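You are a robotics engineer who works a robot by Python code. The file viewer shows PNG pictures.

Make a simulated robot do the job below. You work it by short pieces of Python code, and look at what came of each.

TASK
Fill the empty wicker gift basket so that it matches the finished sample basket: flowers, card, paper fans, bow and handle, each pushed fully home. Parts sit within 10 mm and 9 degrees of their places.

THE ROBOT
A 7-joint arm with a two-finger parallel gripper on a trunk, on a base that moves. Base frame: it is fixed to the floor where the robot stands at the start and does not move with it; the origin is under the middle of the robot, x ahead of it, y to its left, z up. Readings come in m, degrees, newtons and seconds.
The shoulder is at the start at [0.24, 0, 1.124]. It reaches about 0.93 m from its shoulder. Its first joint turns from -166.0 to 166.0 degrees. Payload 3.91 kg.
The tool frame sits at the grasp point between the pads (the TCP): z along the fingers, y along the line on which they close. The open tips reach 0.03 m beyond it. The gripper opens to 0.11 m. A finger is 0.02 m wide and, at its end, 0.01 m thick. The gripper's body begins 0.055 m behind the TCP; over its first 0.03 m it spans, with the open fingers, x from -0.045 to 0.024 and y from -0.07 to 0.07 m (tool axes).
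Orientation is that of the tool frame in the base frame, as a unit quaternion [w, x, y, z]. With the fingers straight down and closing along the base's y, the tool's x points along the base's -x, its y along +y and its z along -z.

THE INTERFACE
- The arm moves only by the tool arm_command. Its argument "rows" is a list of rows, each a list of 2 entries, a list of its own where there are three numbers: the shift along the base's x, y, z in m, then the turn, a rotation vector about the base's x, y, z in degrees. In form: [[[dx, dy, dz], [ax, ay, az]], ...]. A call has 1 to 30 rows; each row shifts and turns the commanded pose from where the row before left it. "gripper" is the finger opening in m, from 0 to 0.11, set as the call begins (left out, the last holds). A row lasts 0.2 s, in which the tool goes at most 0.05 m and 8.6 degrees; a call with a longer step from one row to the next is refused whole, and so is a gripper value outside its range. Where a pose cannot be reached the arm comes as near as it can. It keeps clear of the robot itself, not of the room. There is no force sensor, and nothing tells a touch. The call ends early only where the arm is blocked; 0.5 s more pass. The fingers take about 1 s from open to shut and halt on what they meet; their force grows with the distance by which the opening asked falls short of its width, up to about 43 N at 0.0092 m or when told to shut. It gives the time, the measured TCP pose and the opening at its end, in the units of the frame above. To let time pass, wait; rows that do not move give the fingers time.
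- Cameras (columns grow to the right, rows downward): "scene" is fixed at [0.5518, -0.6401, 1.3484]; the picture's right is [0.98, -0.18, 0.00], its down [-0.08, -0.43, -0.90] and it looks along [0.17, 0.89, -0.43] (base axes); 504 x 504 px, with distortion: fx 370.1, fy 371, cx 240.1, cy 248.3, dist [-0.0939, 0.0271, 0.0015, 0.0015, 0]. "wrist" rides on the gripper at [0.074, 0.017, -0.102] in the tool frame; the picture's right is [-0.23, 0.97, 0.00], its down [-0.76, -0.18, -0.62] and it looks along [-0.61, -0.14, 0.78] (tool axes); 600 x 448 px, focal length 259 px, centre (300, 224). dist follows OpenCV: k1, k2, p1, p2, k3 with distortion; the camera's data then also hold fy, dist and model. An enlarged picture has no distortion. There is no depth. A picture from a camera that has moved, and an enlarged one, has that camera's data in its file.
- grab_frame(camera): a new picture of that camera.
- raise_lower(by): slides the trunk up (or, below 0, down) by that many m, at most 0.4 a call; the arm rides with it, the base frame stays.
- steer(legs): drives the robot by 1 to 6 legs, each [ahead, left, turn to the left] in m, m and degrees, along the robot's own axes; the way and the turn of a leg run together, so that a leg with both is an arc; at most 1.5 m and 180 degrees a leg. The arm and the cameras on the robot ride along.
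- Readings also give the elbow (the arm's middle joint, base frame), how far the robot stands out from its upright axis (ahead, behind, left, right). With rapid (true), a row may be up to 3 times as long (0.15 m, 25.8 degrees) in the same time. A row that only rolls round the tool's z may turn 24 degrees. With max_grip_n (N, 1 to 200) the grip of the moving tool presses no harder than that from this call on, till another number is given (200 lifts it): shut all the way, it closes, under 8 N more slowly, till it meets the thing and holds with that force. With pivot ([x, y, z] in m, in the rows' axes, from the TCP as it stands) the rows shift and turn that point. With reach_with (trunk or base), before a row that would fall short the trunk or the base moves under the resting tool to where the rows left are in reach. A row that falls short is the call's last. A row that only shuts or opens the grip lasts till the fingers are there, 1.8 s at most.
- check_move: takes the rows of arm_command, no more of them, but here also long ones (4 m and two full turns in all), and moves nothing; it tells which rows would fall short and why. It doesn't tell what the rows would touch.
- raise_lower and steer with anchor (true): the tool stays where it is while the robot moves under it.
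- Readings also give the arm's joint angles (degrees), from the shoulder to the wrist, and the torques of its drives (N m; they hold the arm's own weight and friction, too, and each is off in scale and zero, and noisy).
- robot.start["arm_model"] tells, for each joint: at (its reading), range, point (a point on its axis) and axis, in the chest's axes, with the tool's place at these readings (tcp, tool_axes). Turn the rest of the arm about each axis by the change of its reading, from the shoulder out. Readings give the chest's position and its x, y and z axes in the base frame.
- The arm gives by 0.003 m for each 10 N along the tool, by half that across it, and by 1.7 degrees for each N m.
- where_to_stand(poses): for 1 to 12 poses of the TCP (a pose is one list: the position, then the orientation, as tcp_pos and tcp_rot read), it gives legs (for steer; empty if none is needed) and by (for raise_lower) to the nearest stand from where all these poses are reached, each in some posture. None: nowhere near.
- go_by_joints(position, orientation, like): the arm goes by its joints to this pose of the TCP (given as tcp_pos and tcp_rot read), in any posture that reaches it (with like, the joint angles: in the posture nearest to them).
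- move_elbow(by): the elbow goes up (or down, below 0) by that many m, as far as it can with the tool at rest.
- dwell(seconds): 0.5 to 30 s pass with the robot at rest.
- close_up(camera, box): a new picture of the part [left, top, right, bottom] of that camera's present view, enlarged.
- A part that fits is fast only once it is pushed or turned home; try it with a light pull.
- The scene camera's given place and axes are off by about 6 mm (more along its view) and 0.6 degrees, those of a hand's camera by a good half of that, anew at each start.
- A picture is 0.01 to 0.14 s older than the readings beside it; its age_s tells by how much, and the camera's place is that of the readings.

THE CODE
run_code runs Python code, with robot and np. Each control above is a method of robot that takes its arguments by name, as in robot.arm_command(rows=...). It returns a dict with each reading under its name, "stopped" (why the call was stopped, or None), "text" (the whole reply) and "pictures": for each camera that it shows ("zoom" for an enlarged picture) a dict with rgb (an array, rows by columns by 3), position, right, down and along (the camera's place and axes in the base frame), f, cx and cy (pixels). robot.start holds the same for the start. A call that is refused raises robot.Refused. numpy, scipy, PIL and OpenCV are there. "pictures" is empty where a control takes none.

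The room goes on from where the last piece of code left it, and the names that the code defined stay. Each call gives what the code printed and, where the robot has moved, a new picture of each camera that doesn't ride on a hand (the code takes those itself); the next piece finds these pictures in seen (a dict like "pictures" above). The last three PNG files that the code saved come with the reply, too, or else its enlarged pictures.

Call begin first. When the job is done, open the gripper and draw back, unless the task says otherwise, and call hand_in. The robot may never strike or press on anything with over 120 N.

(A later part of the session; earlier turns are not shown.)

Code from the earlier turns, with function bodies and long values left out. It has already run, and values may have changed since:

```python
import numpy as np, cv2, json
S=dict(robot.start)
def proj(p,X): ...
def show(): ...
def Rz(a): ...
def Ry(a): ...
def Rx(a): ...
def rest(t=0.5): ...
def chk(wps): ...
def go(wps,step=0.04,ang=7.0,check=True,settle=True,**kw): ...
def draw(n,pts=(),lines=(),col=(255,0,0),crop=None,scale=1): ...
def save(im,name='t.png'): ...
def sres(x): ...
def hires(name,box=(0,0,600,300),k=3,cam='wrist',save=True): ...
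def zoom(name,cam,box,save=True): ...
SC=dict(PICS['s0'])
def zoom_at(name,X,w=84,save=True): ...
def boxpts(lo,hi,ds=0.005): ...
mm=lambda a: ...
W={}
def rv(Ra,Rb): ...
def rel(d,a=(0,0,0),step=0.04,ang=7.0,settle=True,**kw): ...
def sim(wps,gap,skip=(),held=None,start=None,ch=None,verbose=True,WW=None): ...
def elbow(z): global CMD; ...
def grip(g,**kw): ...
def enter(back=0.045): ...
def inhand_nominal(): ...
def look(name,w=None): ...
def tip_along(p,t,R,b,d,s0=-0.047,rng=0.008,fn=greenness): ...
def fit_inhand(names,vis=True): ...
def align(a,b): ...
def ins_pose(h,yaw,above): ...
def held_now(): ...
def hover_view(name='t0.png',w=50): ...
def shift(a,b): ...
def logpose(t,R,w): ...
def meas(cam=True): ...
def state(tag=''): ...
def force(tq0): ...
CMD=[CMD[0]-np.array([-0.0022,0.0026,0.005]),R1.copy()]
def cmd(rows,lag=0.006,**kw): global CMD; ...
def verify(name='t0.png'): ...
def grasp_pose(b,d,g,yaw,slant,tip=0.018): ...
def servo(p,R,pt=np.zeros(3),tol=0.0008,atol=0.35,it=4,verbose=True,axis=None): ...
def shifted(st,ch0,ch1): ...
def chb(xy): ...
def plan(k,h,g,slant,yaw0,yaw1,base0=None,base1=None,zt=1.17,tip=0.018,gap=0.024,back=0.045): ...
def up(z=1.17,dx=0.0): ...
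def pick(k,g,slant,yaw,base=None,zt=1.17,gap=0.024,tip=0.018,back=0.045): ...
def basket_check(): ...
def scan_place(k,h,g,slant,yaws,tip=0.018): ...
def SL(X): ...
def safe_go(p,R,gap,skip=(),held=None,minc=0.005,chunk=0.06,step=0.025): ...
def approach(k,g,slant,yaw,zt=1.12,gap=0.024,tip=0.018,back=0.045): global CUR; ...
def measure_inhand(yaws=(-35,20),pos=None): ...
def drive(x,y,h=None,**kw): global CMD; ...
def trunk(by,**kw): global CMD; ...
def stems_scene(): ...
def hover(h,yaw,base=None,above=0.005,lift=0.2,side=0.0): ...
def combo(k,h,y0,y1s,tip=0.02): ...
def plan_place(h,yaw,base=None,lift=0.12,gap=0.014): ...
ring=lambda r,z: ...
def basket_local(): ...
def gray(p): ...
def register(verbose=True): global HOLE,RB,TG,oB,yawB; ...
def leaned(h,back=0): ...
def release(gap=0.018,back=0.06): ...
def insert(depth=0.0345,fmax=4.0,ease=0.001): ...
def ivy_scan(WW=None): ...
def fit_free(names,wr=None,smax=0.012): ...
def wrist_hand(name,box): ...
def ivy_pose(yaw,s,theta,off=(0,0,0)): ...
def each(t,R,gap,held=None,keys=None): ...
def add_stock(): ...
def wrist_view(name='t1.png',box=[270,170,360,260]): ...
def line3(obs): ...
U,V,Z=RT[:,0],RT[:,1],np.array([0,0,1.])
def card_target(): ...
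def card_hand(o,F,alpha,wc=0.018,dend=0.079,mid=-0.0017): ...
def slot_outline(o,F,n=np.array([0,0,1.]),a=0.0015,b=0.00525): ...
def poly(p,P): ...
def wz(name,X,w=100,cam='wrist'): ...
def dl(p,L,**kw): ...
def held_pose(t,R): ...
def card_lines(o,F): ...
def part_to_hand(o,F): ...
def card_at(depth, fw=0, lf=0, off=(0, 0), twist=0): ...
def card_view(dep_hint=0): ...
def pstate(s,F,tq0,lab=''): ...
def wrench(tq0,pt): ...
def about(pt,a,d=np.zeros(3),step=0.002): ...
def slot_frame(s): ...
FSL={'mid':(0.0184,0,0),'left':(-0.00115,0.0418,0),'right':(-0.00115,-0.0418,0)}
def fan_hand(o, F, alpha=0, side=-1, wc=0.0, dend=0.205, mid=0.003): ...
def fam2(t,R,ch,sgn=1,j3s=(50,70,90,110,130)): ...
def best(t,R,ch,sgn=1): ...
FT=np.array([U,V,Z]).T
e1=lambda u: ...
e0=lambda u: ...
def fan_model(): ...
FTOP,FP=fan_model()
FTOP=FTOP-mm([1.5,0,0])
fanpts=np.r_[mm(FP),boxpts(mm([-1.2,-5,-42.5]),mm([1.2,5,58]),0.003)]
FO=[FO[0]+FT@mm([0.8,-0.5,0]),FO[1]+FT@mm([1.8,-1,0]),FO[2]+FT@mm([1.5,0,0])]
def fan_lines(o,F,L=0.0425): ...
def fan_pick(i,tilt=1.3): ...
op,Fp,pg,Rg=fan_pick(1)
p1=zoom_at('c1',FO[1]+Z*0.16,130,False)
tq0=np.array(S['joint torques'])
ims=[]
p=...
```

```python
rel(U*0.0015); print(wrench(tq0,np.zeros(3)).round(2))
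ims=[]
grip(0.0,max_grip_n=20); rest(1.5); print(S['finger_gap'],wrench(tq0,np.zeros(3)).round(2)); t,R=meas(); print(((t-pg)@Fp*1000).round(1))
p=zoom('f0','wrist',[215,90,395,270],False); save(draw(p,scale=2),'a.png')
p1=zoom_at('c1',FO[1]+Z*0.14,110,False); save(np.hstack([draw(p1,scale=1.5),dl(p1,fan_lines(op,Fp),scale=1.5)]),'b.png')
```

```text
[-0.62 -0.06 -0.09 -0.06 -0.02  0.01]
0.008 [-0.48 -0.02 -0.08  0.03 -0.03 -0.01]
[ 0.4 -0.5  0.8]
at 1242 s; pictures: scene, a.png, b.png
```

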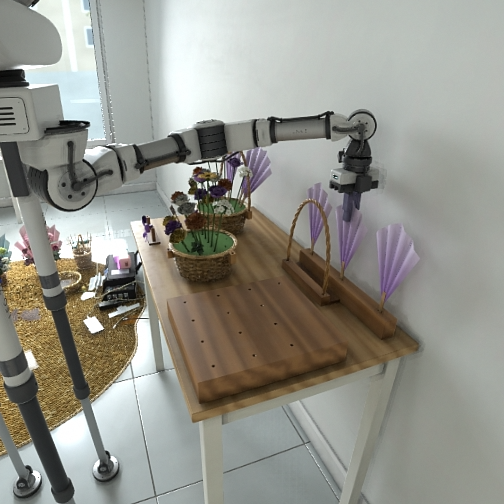

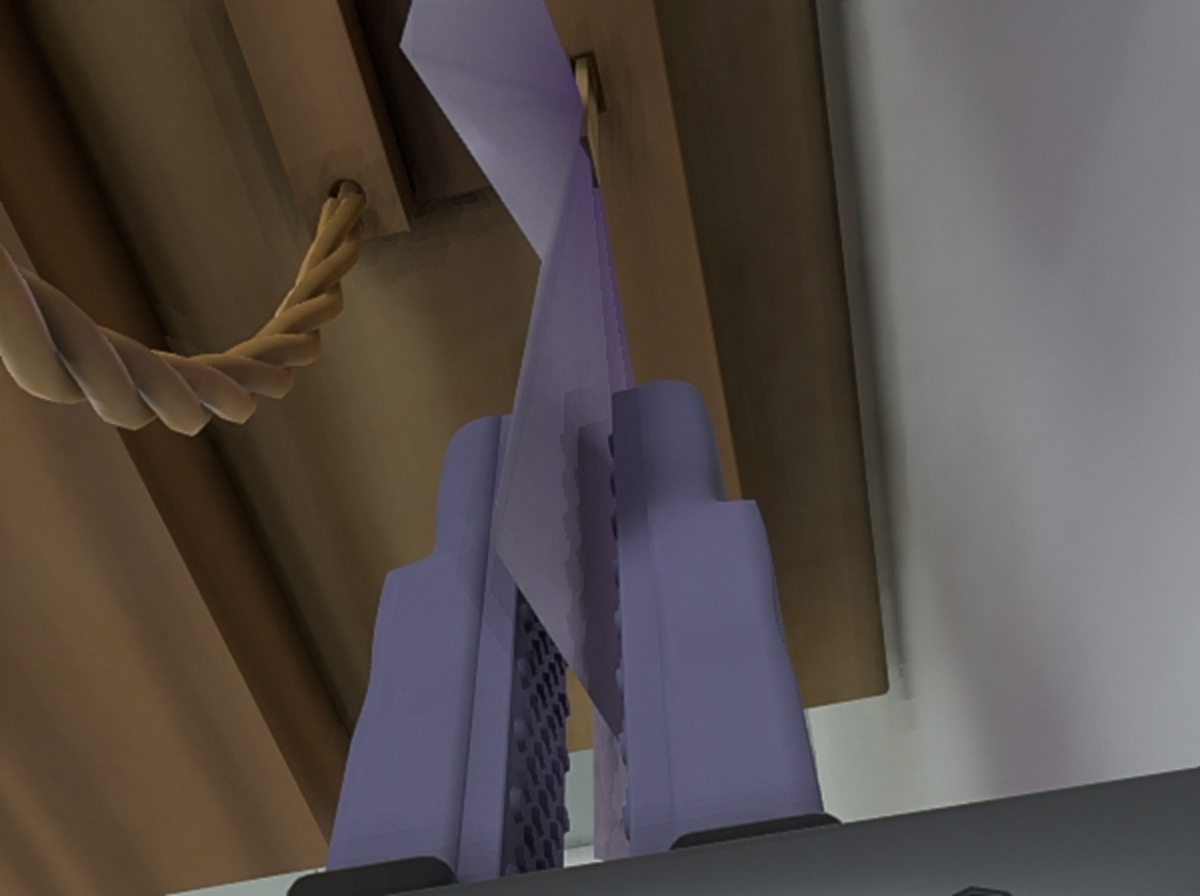

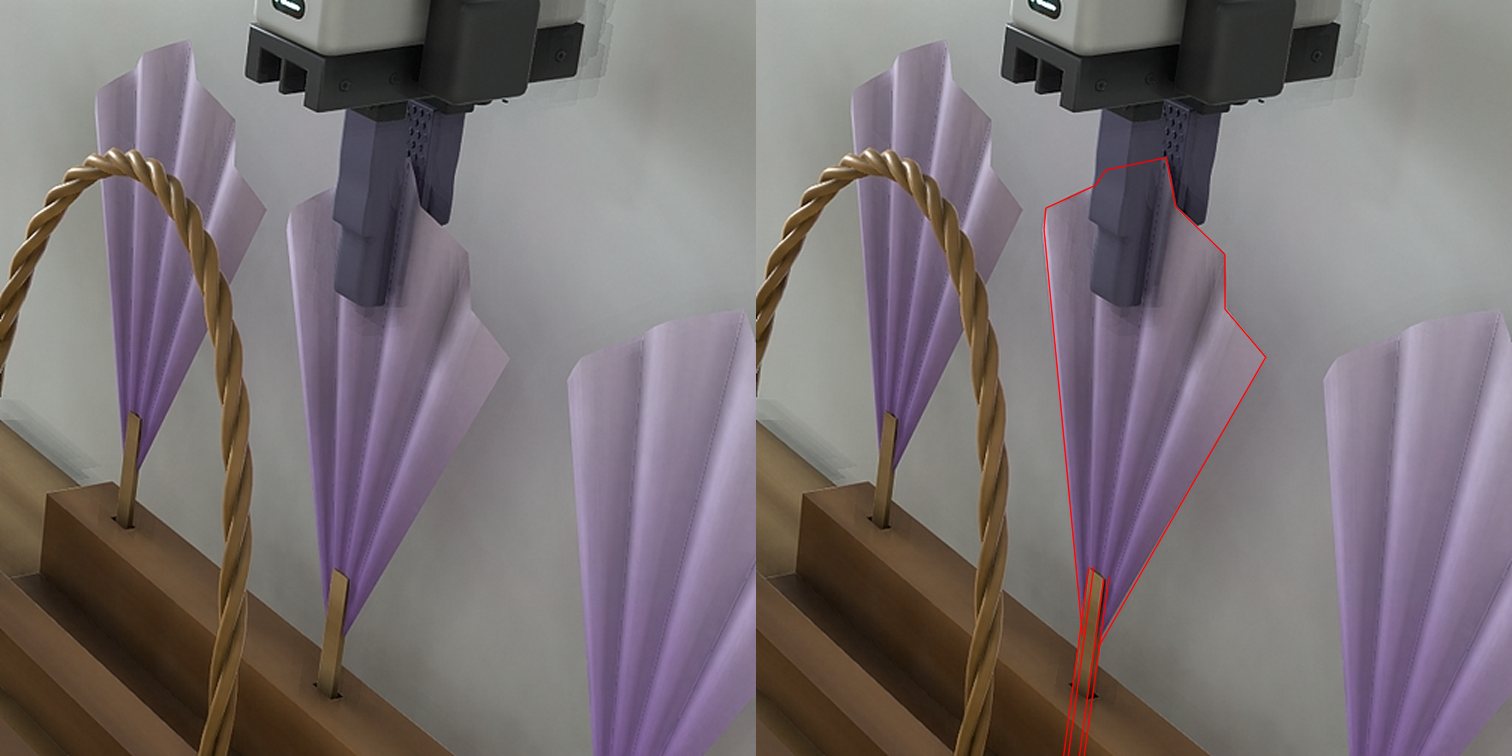

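```python
grip(0.0,max_grip_n=30); rest(1.0); print(S['finger_gap'],wrench(tq0,np.zeros(3)).round(2)); tc,Rc=meas()
pa=zoom('f0','wrist',[215,90,395,270],False)
rel(Fp[:,2]*0.008,step=0.004); t,R=meas(); print(S['finger_gap'],wrench(tq0,np.zeros(3)).round(2),((t-pg)@Fp*1000).round(1))
p=zoom('f1','wrist',[215,90,395,270],False); save(np.hstack([pa['rgb'],p['rgb']]),'a.png')
HO=Rc.T@(op-tc); HF=Rc.T@Fp
p1=zoom_at('c1',FO[1]+Z*0.14,110,False); save(np.hstack([draw(p1,scale=1.5),dl(p1,fan_lines(*held_pose(t,R)),scale=1.5)]),'b.png')
```

```text
0.008 [-0.39 -0.16  0.1   0.   -0.01  0.02]
0.008 [-0.18  0.4  -0.44 -0.05  0.01  0.01] [0.3 0.1 8.4]
at 1246 s; pictures: scene, a.png, b.png
```

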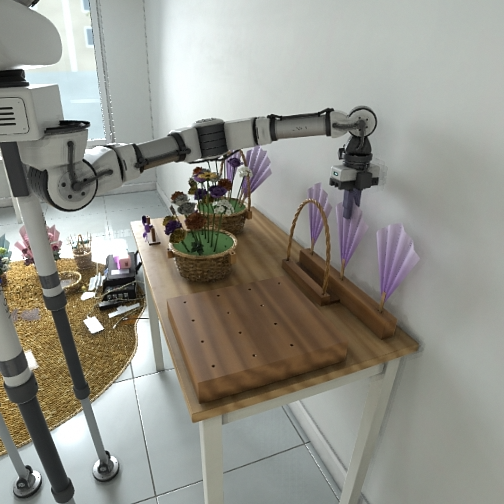

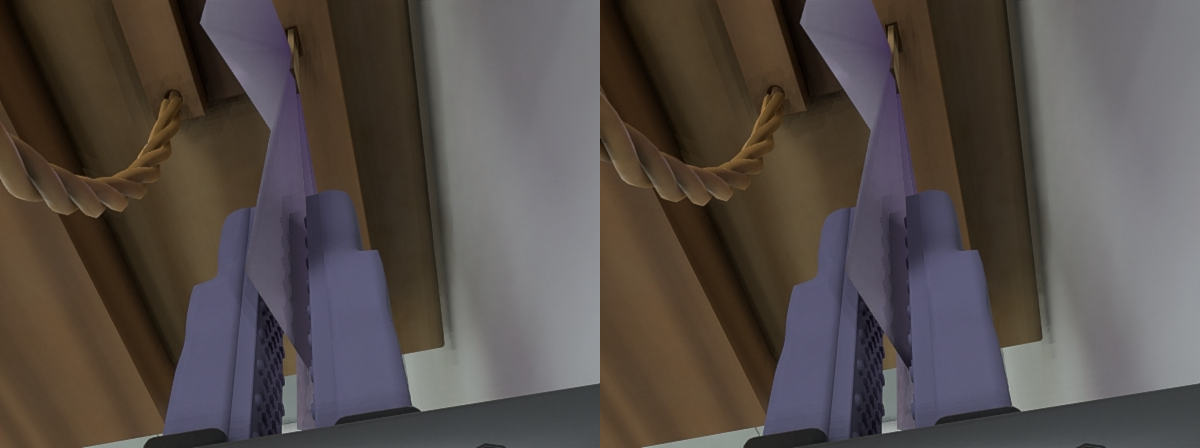

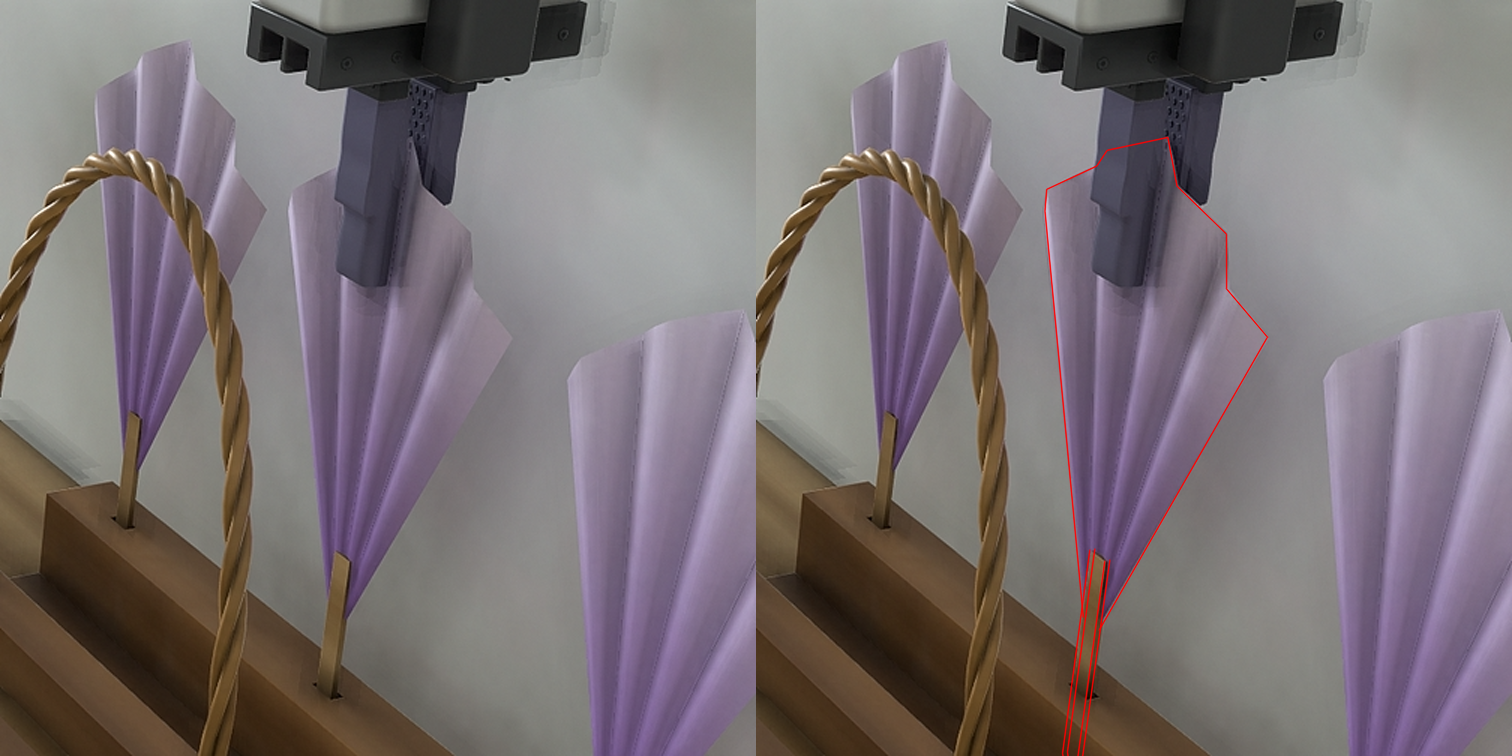

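```python
rel(Fp[:,2]*0.055,step=0.01); print(S['finger_gap'],wrench(tq0,np.zeros(3)).round(2))
del W['fan1']
heldf=HO+fanpts@HF.T
R_=FT@HF.T; p_=FO[1]+FT@mm([-32,0,105])-R_@HO
safe_go(p_,R_,0.008,held=heldf,minc=0.005,step=0.015); servo(p_,R_); rest(0.5); t,R=meas(); show()
o,F=held_pose(t,R)
p1=hires('fs',[int(v) for v in np.r_[proj(SC,o+Z*0.1)[0]-[42,63],proj(SC,o+Z*0.1)[0]+[42,63]]],6,'scene',save=False); p1['hand']=(t,R)
save(np.hstack([draw(p1,scale=1.5),dl(p1,fan_lines(o,F),scale=1.5)]),'b.png')
TIP=HO-HF[:,2]*0.0425
u=proj(wrist_hand('tmp',[0,0,600,448]),TIP)[0]; print(u)
p=wrist_hand('fw',[u[0]-50,u[1]-25,u[0]+50,u[1]+50]); save(np.hstack([draw(p,scale=1.3),dl(p,fan_lines(HO,HF),scale=1.3)]),'a.png')
```

```text
0.008 [ 0.25  0.21 -0.12 -0.02  0.02 -0.  ]
  least clearance 16 wall
  servo 2 [-0.4 -0.1  0.2] [-0.08 -0.22 -0.13]
t 1252.1 tcp [0.963, 0.1521, 1.1415] [-0.005, 0.639, 0.769, -0.001] gap 0.008 q [-34.8, 102.6, 78.5, 62.2, -96.2, -106.4, 51.6] elbow [0.6424, 0.2783, 1.2421] base [0.1071, 0.0961, 1.4] trunk [-0.674, 0.009] stopped None
[301.7476  96.304 ]
at 1252 s; pictures: scene, b.png, a.png
```

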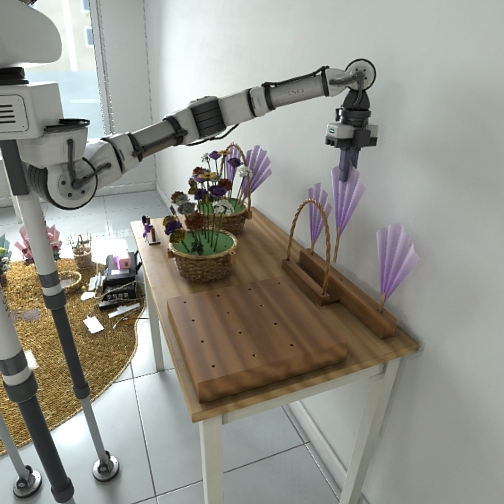

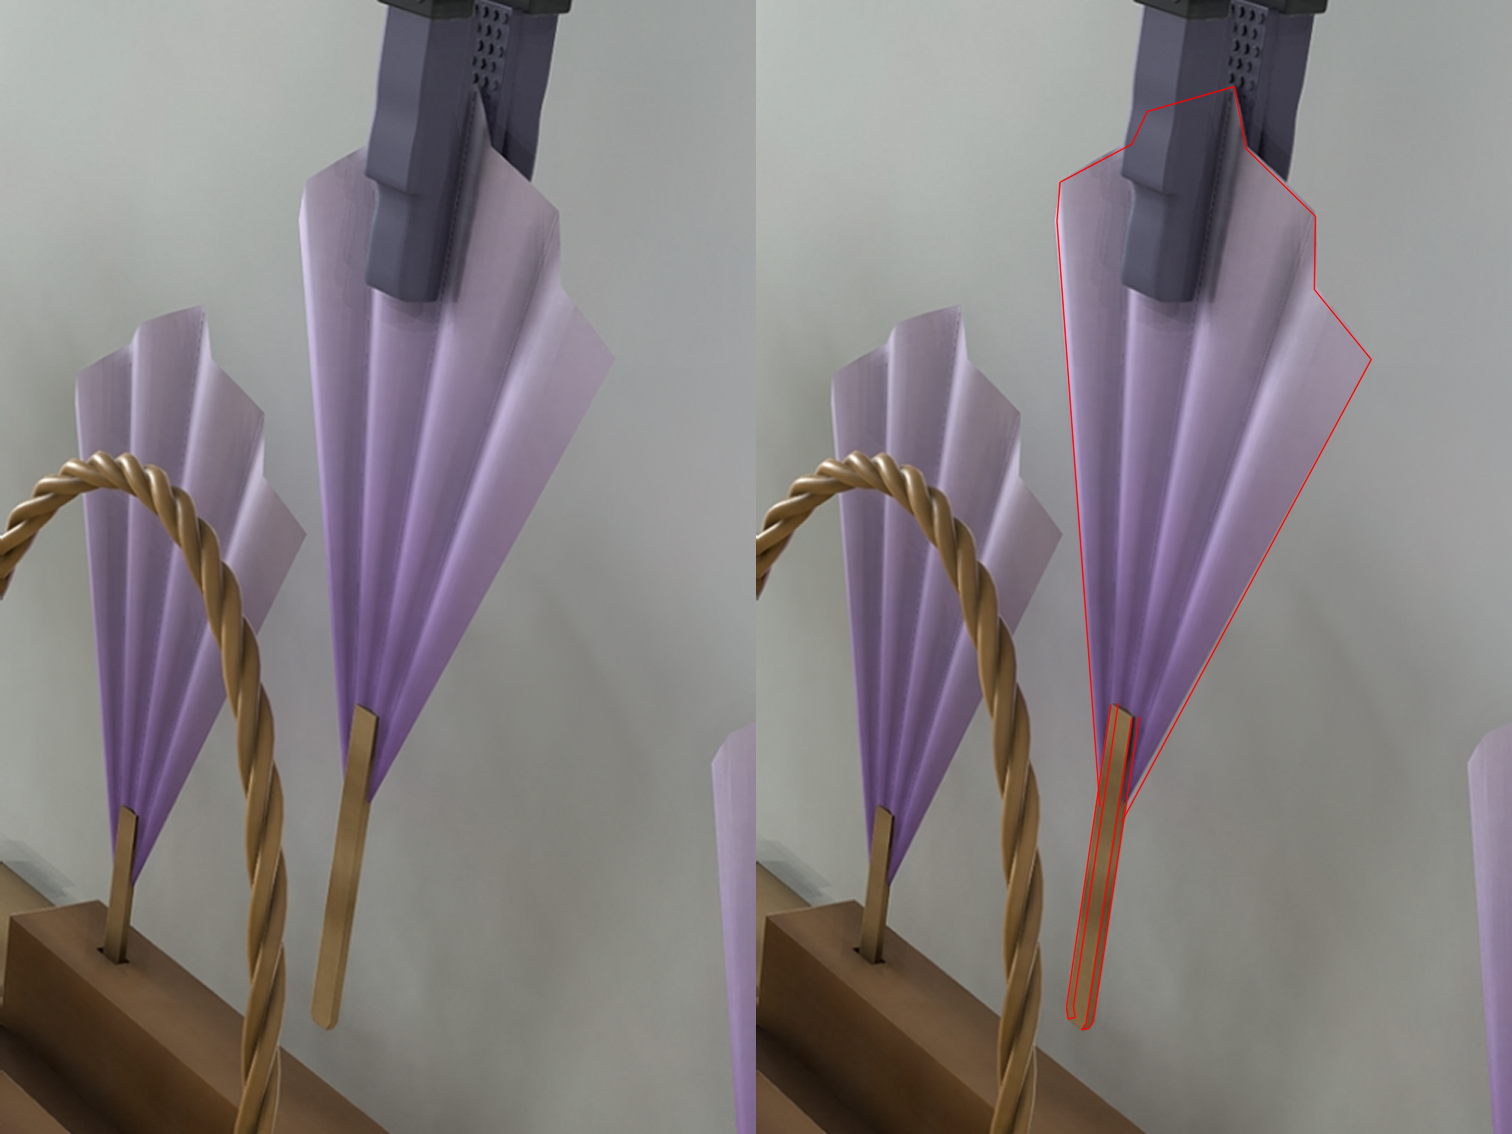

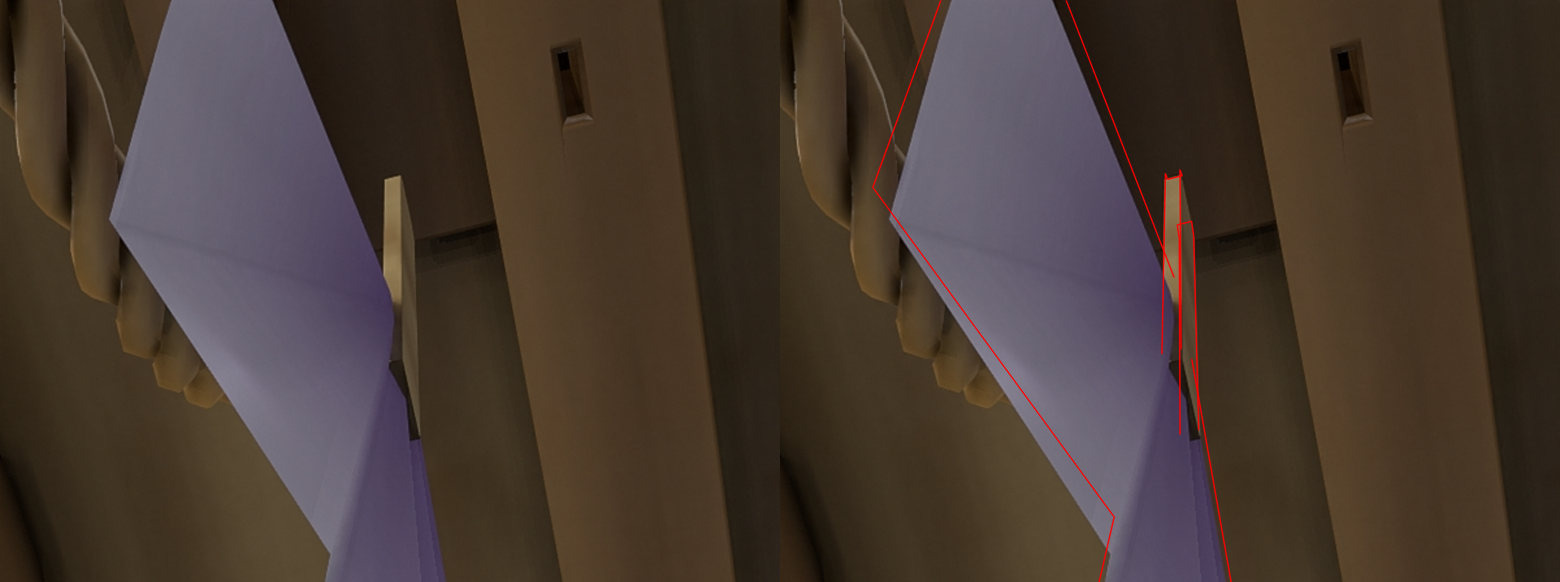

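```python
def fan_at(key,depth,bk=0,lf=0,off=(0,0),twist=0):
    s,F_=slot_frame(FSL[key]); tip=s-F_[:,2]*depth+F_[:,0]*off[0]+F_[:,1]*off[1]; F=F_@Ry(bk)@Rx(-lf)@Rz(twist)
    return part_to_hand(tip+F[:,2]*0.0425,F)
def fan_up(u,v,z,bk=0):   # tip at (u,v,z), leaning back by bk
    F=FT@Ry(bk); return part_to_hand(U*u+V*v+Z*z+F[:,2]*0.0425,F)
wps=[fan_up(0.974,0.265,0.895),fan_up(0.90,0.262,0.905,5),fan_up(0.83,0.25,0.905,15),fan_at('mid',-0.035),fan_at('mid',0),fan_at('mid',0.0345)]
st=sim(wps,0.008,held=heldf); print(chk(wps))
print(dl.__name__, ((W['handle']@V).max(),(W['handle']@U).max()))
save(draw('SF2',proj('SF2',W['handle'][::7]),scale=1.0),'a.png')
```

```text
wp 0 ok clear 24 fan0/held margin 8 J6 [ -53.  103.   79.   48.  -92. -107.   85.] elbow z 1.24
  wp 1 ok clear 42 wall margin 2 J6 [ -60.  103.   77.   60.  -96. -113.   79.] elbow z 1.25
  wp 2 ok clear 47 basket/held margin 0 J6 [ -60.  108.   88.   61. -108. -115.   78.] elbow z 1.27
  wp 3 ok clear 24 basket/held margin 0 J6 [ -59.  112.  101.   61. -118. -115.   80.] elbow z 1.29
  wp 4 ok clear 1 basket/held margin 1 J6 [ -62.  111.  101.   68. -118. -111.   77.] elbow z 1.28
  wp 5 ok clear 1 basket/held margin 5 J6 [ -65.  109.  101.   73. -118. -108.   75.] elbow z 1.27
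every row is in reach
dl (np.float64(0.17125252038077138), np.float64(0.9456244189601724))
at 1252 s; pictures: scene, a.png
```

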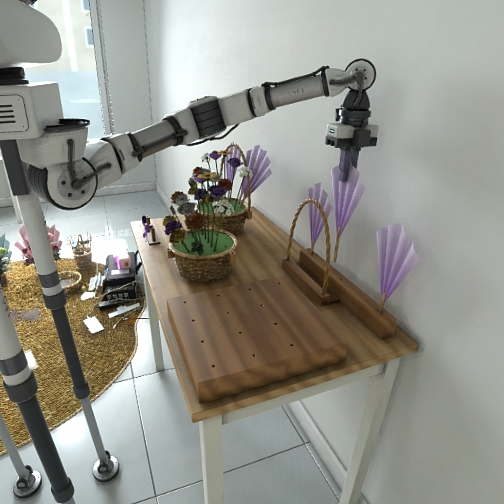

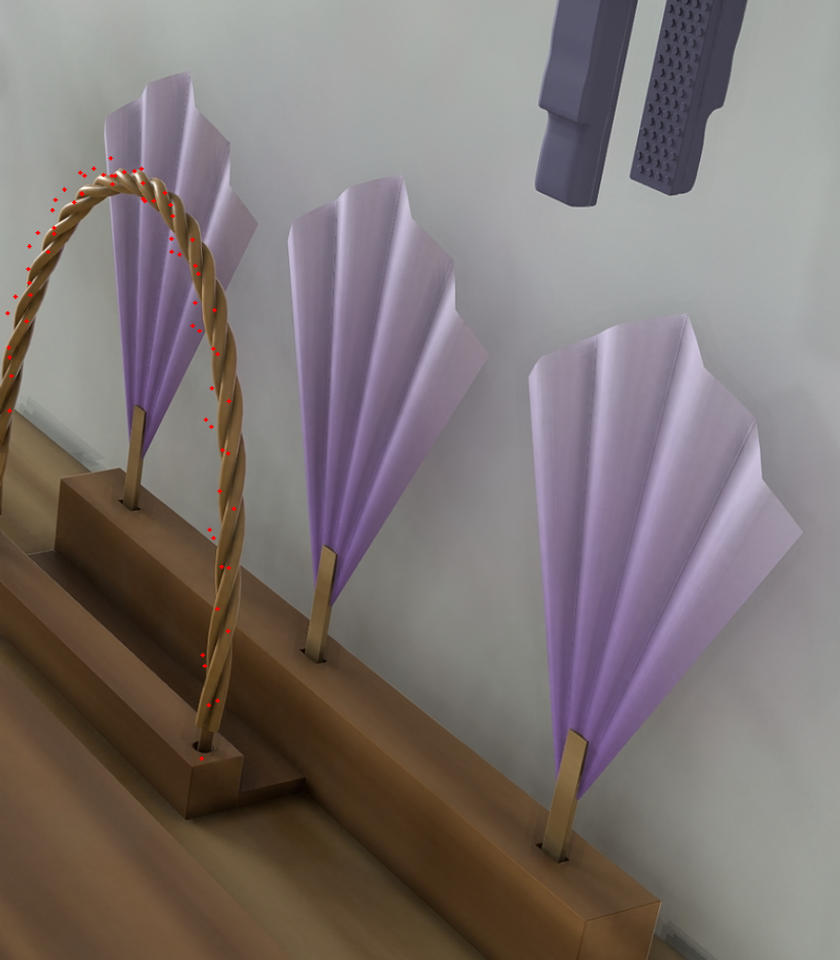

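```python
W['handle']=W['handle']+np.outer((W['handle'][:,2]-0.808)*0.035,U)
safe_go(*fan_up(0.977,-0.0233,0.895),0.008,held=heldf,minc=0.008,step=0.015)
safe_go(*fan_up(0.977,0.265,0.895),0.008,held=heldf,minc=0.010,step=0.02); show()
safe_go(*fan_up(0.90,0.262,0.905,5),0.008,held=heldf,minc=0.015,step=0.025)
elbow(S['elbow'][2]+0.06)
safe_go(*fan_up(0.83,0.25,0.905,15),0.008,held=heldf,minc=0.015,step=0.025); show()
```

```text
least clearance 22 handle/held
  least clearance 21 handle/held
t 1258.9 tcp [0.9128, 0.4377, 1.146] [-0.004, 0.639, 0.769, -0.001] gap 0.008 q [-52.1, 102.6, 78.5, 45.8, -90.9, -107.4, 86.0] elbow [0.577, 0.3672, 1.2427] base [0.1071, 0.0961, 1.4] trunk [-0.674, 0.009] stopped None
  least clearance 42 wall
t 1261.9 tcp [0.8606, 0.4256, 1.1534] [-0.033, 0.639, 0.768, -0.036] gap 0.008 q [-60.1, 118.2, 104.0, 59.8, -121.5, -98.6, 84.1] elbow [0.5255, 0.37, 1.322] base [0.1071, 0.0961, 1.4] trunk [-0.674, 0.009] stopped None
  least clearance 47 basket/held
t 1263.4 tcp [0.8354, 0.4078, 1.1454] [-0.088, 0.635, 0.76, -0.102] gap 0.008 q [-59.1, 116.0, 102.4, 60.7, -120.6, -108.0, 81.5] elbow [0.5323, 0.3718, 1.3104] base [0.1071, 0.0961, 1.4] trunk [-0.674, 0.009] stopped None
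at 1263 s; pictures: scene
```

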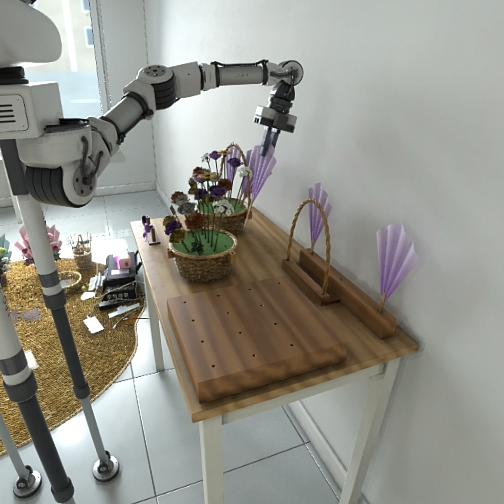

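```python
def fan_view(key):
    s,F_=slot_frame(FSL[key]); t,R=meas(); o,F=held_pose(t,R); tip=o-F[:,2]*0.0425
    print('tip in slot frame',((tip-s)@F_*1000).round(1),'rot',(F_.T@rv(F,F_)).round(2))
    p=wz('c0',s,75); a=dl(p,fan_lines(o,F)[10:]); q=dict(p,rgb=a); a=draw(q,(),poly(p,slot_outline(s,F_)),col=(0,255,255))
    save(np.hstack([p['rgb'],a]),'a.png')
    p1=zoom_at('c1',s+F_[:,2]*0.02,42,False); a=dl(p1,fan_lines(o,F)[10:]); a=draw(dict(p1,rgb=a),(),poly(p1,slot_outline(s,F_)),col=(0,255,255))
    save(np.hstack([p1['rgb'],a]),'b.png')
    return t,R
safe_go(*fan_at('mid',-0.04),0.008,held=heldf,minc=0.012,step=0.02)
elbow(S['elbow'][2]+0.03)
go([fan_at('mid',-0.015)],step=0.01); servo(*fan_at('mid',-0.015),pt=TIP,tol=0.001); rest(0.5); show(); fan_view('mid');
```

```text
least clearance 28 basket/held
t 1265.9 tcp [0.8187, 0.4041, 1.1354] [-0.129, 0.628, 0.753, -0.151] gap 0.008 q [-54.7, 121.4, 118.1, 59.5, -132.2, -108.2, 86.1] elbow [0.5435, 0.3488, 1.3276] base [0.1071, 0.0961, 1.4] trunk [-0.674, 0.009] stopped None
  servo 2 [ 0.5  0.3 -0.3] [-0.15 -0.04 -0.04]
t 1269.8 tcp [0.8095, 0.3989, 1.112] [-0.129, 0.628, 0.753, -0.151] gap 0.008 q [-58.2, 119.4, 114.0, 65.0, -129.3, -106.3, 82.7] elbow [0.53, 0.365, 1.3199] base [0.1071, 0.0961, 1.4] trunk [-0.674, 0.009] stopped None
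tip in slot frame [-0.6 -0.2 15.1] rot [0.12 0.01 0.1 ]
at 1270 s; pictures: scene, a.png, b.png
```

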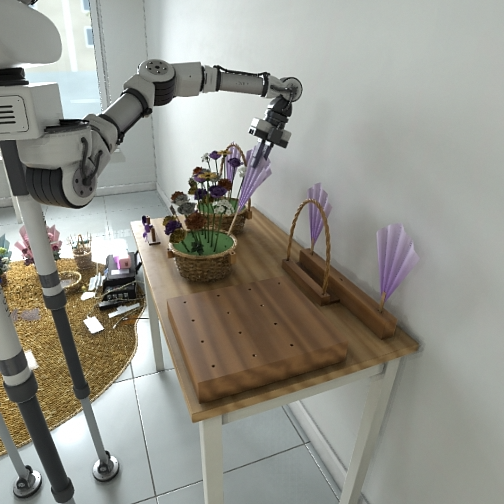

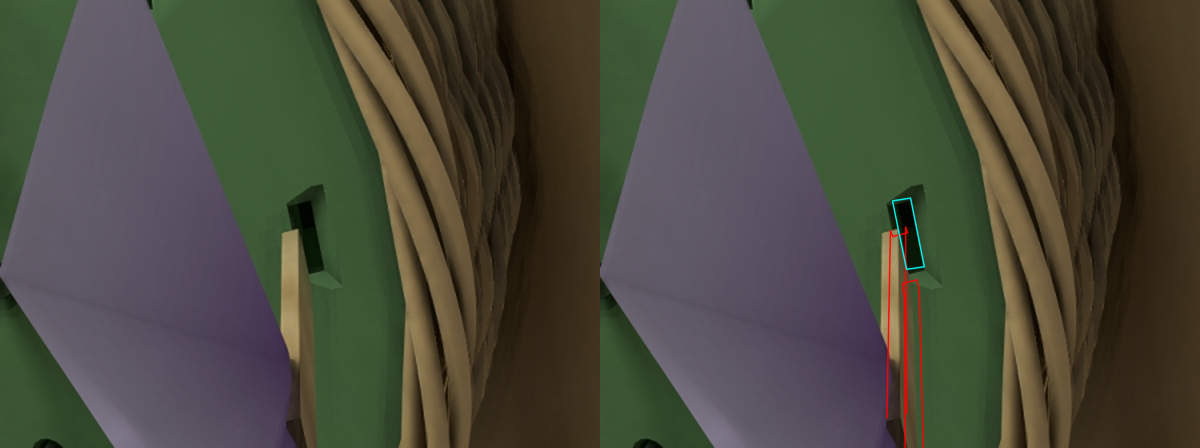

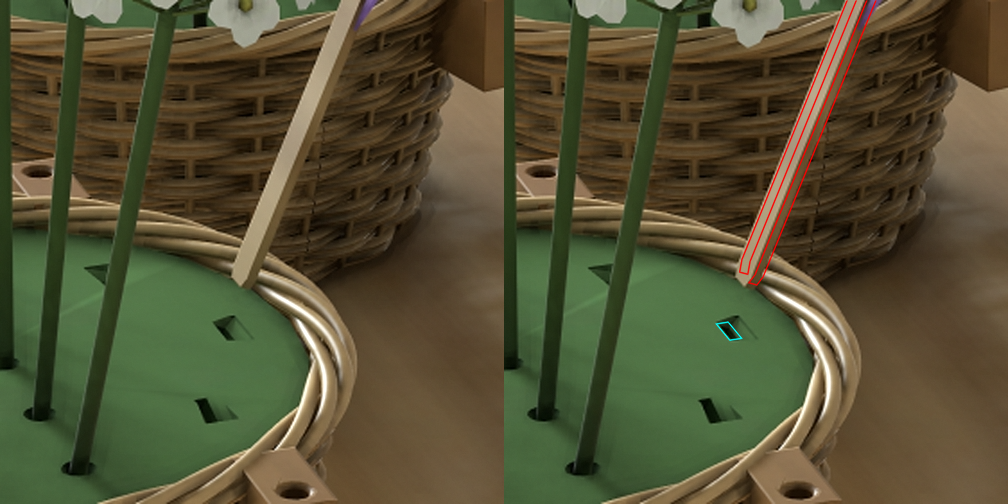

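```python
def fix_tip(db,dlf=0.0):
    # turn the held fan about the grip so that its tip moves by db (back), dlf (left)
    global HO,HF,TIP,heldf
    g=HO+HF[:,2]*0.2; Lh=0.2425
    HF=HF@Ry(-np.degrees(db/Lh))@Rx(np.degrees(dlf/Lh)); HO=g-HF[:,2]*0.2; T2=HO-HF[:,2]*0.0425; print('tip moved',((T2-TIP)@HF*1000).round(2)); TIP=T2; heldf=HO+fanpts@HF.T
fix_tip(-0.0014)
go([fan_at('mid',-0.004)],step=0.005); servo(*fan_at('mid',-0.004),pt=TIP,tol=0.0008); rest(0.5); tq0=np.array(S['joint torques']); fan_view('mid');
```

```text
tip moved [-1.4 -0.  -0. ]
  servo 4 [ 1.   0.1 -0.3] [ 0.06  0.09 -0.03]
tip in slot frame [-1.1  0.1  3.9] rot [-0.08 -0.08  0.  ]
at 1275 s; pictures: scene, a.png, b.png
```

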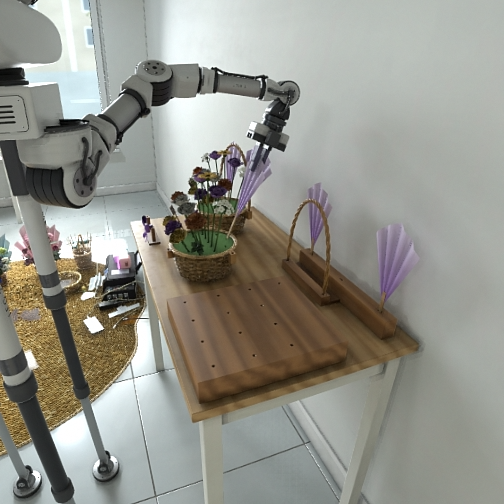

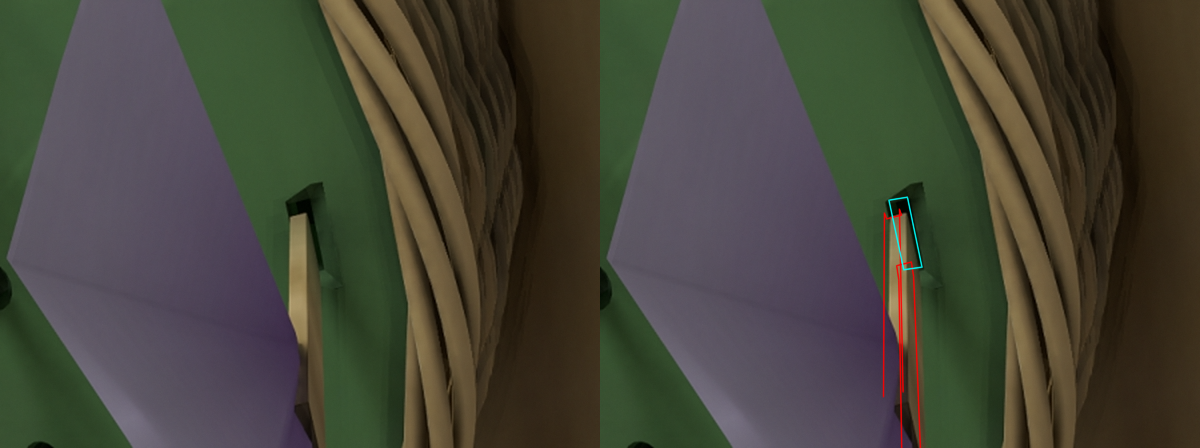

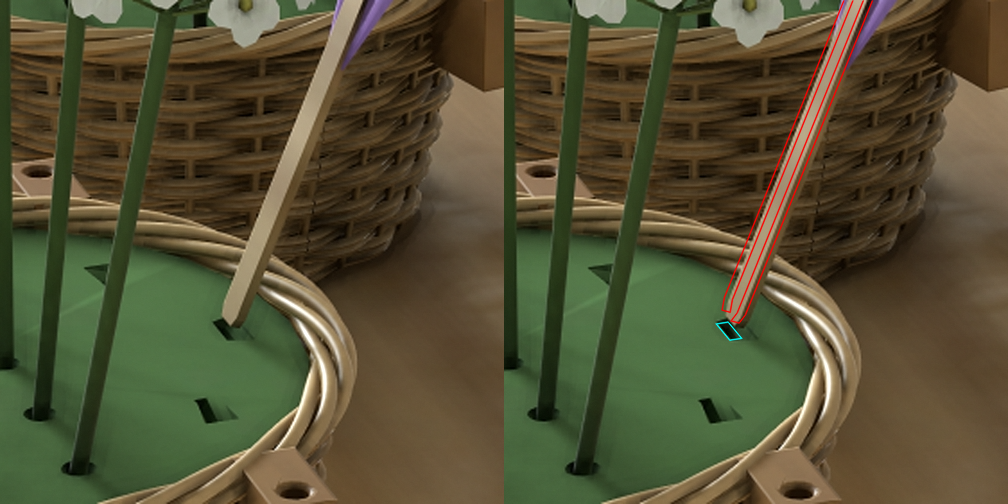

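```python
s_,F_=slot_frame(FSL['mid'])
rel(F_[:,0]*0.0013-F_[:,2]*0.002,step=0.002); x,f=pstate(s_,F_,tq0)
for i in range(4):
    rel(-F_[:,2]*0.0035,step=0.002); x,f=pstate(s_,F_,tq0,i)
    if np.linalg.norm(f)>2.5: break
fan_view('mid');
```

```text
tip [ 1.4 -0.9  1.6] rot [-0.1 -0.1 -0.1] f [-0.  -0.1  0.1] m [ 0.06 -0.01  0.01] lag [ 0.7 -1.4  0.7]
0 tip [ 0.4 -0.6 -0.8] rot [-0.1  0.   0. ] f [ 0.3 -0.2  0.8] m [ 0.08 -0.    0.  ] lag [ 1.7 -1.7 -0.5]
1 tip [-0.  -0.1 -4.4] rot [-0.1  0.   0. ] f [ 0.2 -0.2 -0. ] m [ 0.07 -0.01  0.01] lag [ 2.1 -2.2 -0.4]
2 tip [ 0.1 -0.8 -8. ] rot [-0.1 -0.  -0. ] f [-0.  -0.2  0.2] m [ 0.02  0.02 -0.  ] lag [ 1.9 -1.5 -0.2]
3 tip [  0.5   0.3 -11. ] rot [-0.  0.  0.] f [ 0.1 -0.4  0.4] m [ 0.09 -0.03 -0.02] lag [ 1.6 -2.6 -0.7]
tip in slot frame [  0.5   0.3 -11. ] rot [-0.05  0.    0.02]
at 1282 s; pictures: scene, a.png, b.png
```

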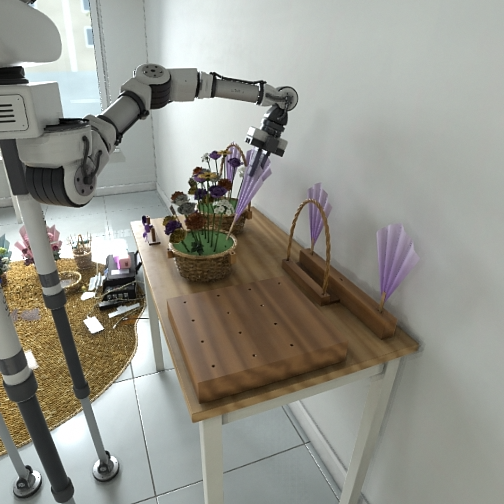

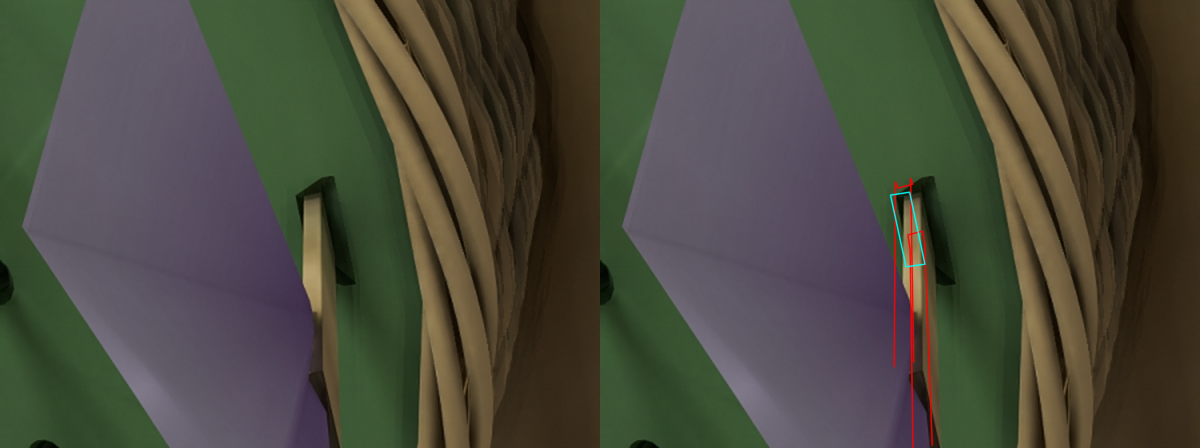

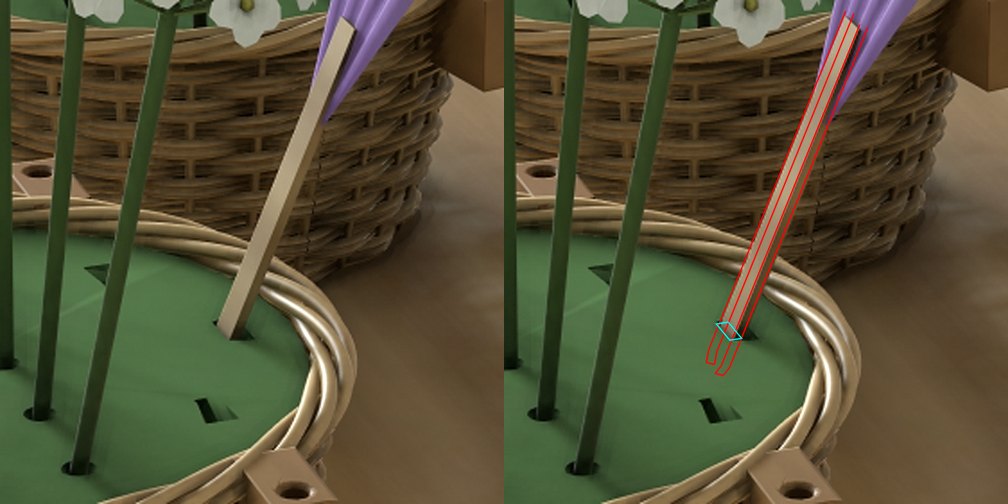

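```python
def seat(s_,F_,tq0,fmax=4.0,full=0.0345,n=14):
    x,f=pstate(s_,F_,tq0)
    for i in range(n):
        st_=0.005 if x[2]>-(full-0.007) else 0.0015
        rel(-F_[:,2]*st_,step=0.0025); x,f=pstate(s_,F_,tq0,i)
        if np.linalg.norm(f)>fmax or x[2]<-(full+0.006): break
    return x,f
rel(-F_[:,0]*0.0006)
seat(s_,F_,tq0); fan_view('mid');
```

```text
tip [  0.5   0.3 -11. ] rot [-0.  0.  0.] f [ 0.1 -0.3  0.5] m [ 0.07 -0.   -0.  ] lag [ 1.  -2.6 -0.7]
0 tip [  0.2   0.8 -16.3] rot [ 0.  -0.1 -0. ] f [-0.1 -0.3  0.7] m [ 0.09 -0.01  0.01] lag [ 1.3 -3.1 -0.5]
1 tip [  0.4   0.1 -21.1] rot [-0.1 -0.1  0.1] f [ 0.1 -0.3  0.6] m [ 0.09 -0.02 -0.02] lag [ 1.1 -2.5 -0.7]
2 tip [  0.2   0.  -27.1] rot [-0. -0. -0.] f [ 0.2 -0.3  0.3] m [ 0.08 -0.01 -0.01] lag [ 1.3 -2.3  0.4]
3 tip [  0.3  -0.3 -30.5] rot [ 0.1 -0.1  0. ] f [ 0.  -0.7  0.7] m [ 0.11  0.01 -0.03] lag [ 1.2 -2.1 -1.3]
4 tip [  0.9  -0.6 -32.4] rot [ 0.1 -0.1 -0. ] f [ 0.2 -0.6  0.4] m [ 0.14 -0.02 -0.02] lag [ 0.6 -1.7 -0.9]
5 tip [  0.   -0.1 -32.9] rot [-0.  -0.1  0.1] f [-0.1 -0.4 -2.4] m [ 0.13 -0.02 -0.02] lag [ 1.5 -2.2 -1.9]
6 tip [ -0.   -0.  -33.1] rot [ 0.  -0.1  0.1] f [ 0.2 -0.4 -7.4] m [ 0.12 -0.03 -0.02] lag [ 1.5 -2.3 -3.2]
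tip in slot frame [ -0.   -0.  -33.1] rot [ 0.02 -0.08  0.06]
at 1290 s; pictures: scene, a.png, b.png
```

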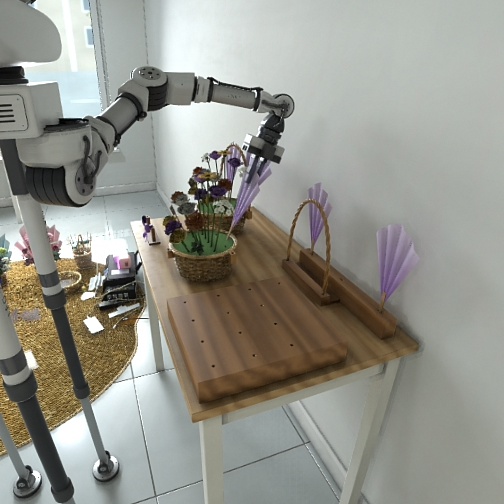

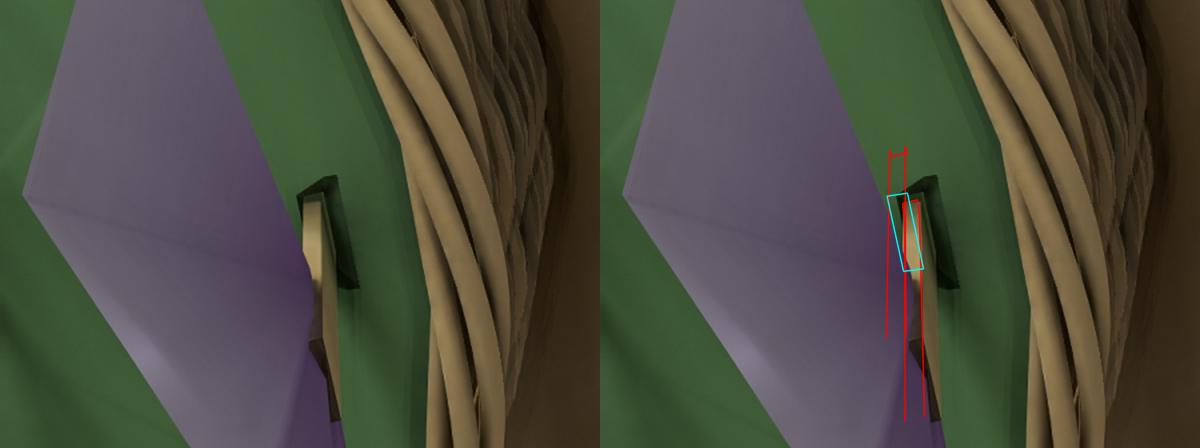

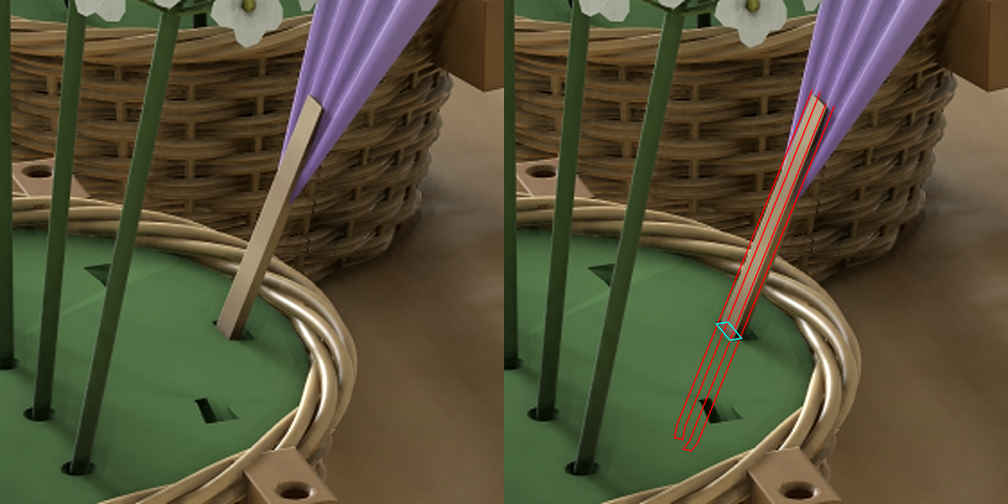

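```python
rel(F_[:,2]*0.002); pstate(s_,F_,tq0)
grip(0.036,max_grip_n=200); rest(1.0); print(S['finger_gap'])
oM=s_+F_[:,2]*0.008; W['fanM']=oM+fanpts@(F_@Ry(1.0)).T
p=zoom('f0','wrist',[200,60,420,270],False); save(np.hstack([p['rgb'],dl(p,fan_lines(oM,F_))]),'a.png')
p1=zoom_at('c1',s_+F_[:,2]*0.13,100,False); save(np.hstack([draw(p1,scale=1.5),dl(p1,fan_lines(oM,F_),scale=1.5)]),'b.png')
print(chk([(CMD[0]+F_[:,2]*0.07,None)]))
```

```text
tip [  0.3  -0.1 -32.7] rot [ 0.  -0.1  0.1] f [ 0.3 -0.5 -2.4] m [ 0.13 -0.01 -0.02] lag [ 1.2 -2.2 -1.6]
0.0364
every row is in reach
at 1294 s; pictures: scene, a.png, b.png
```

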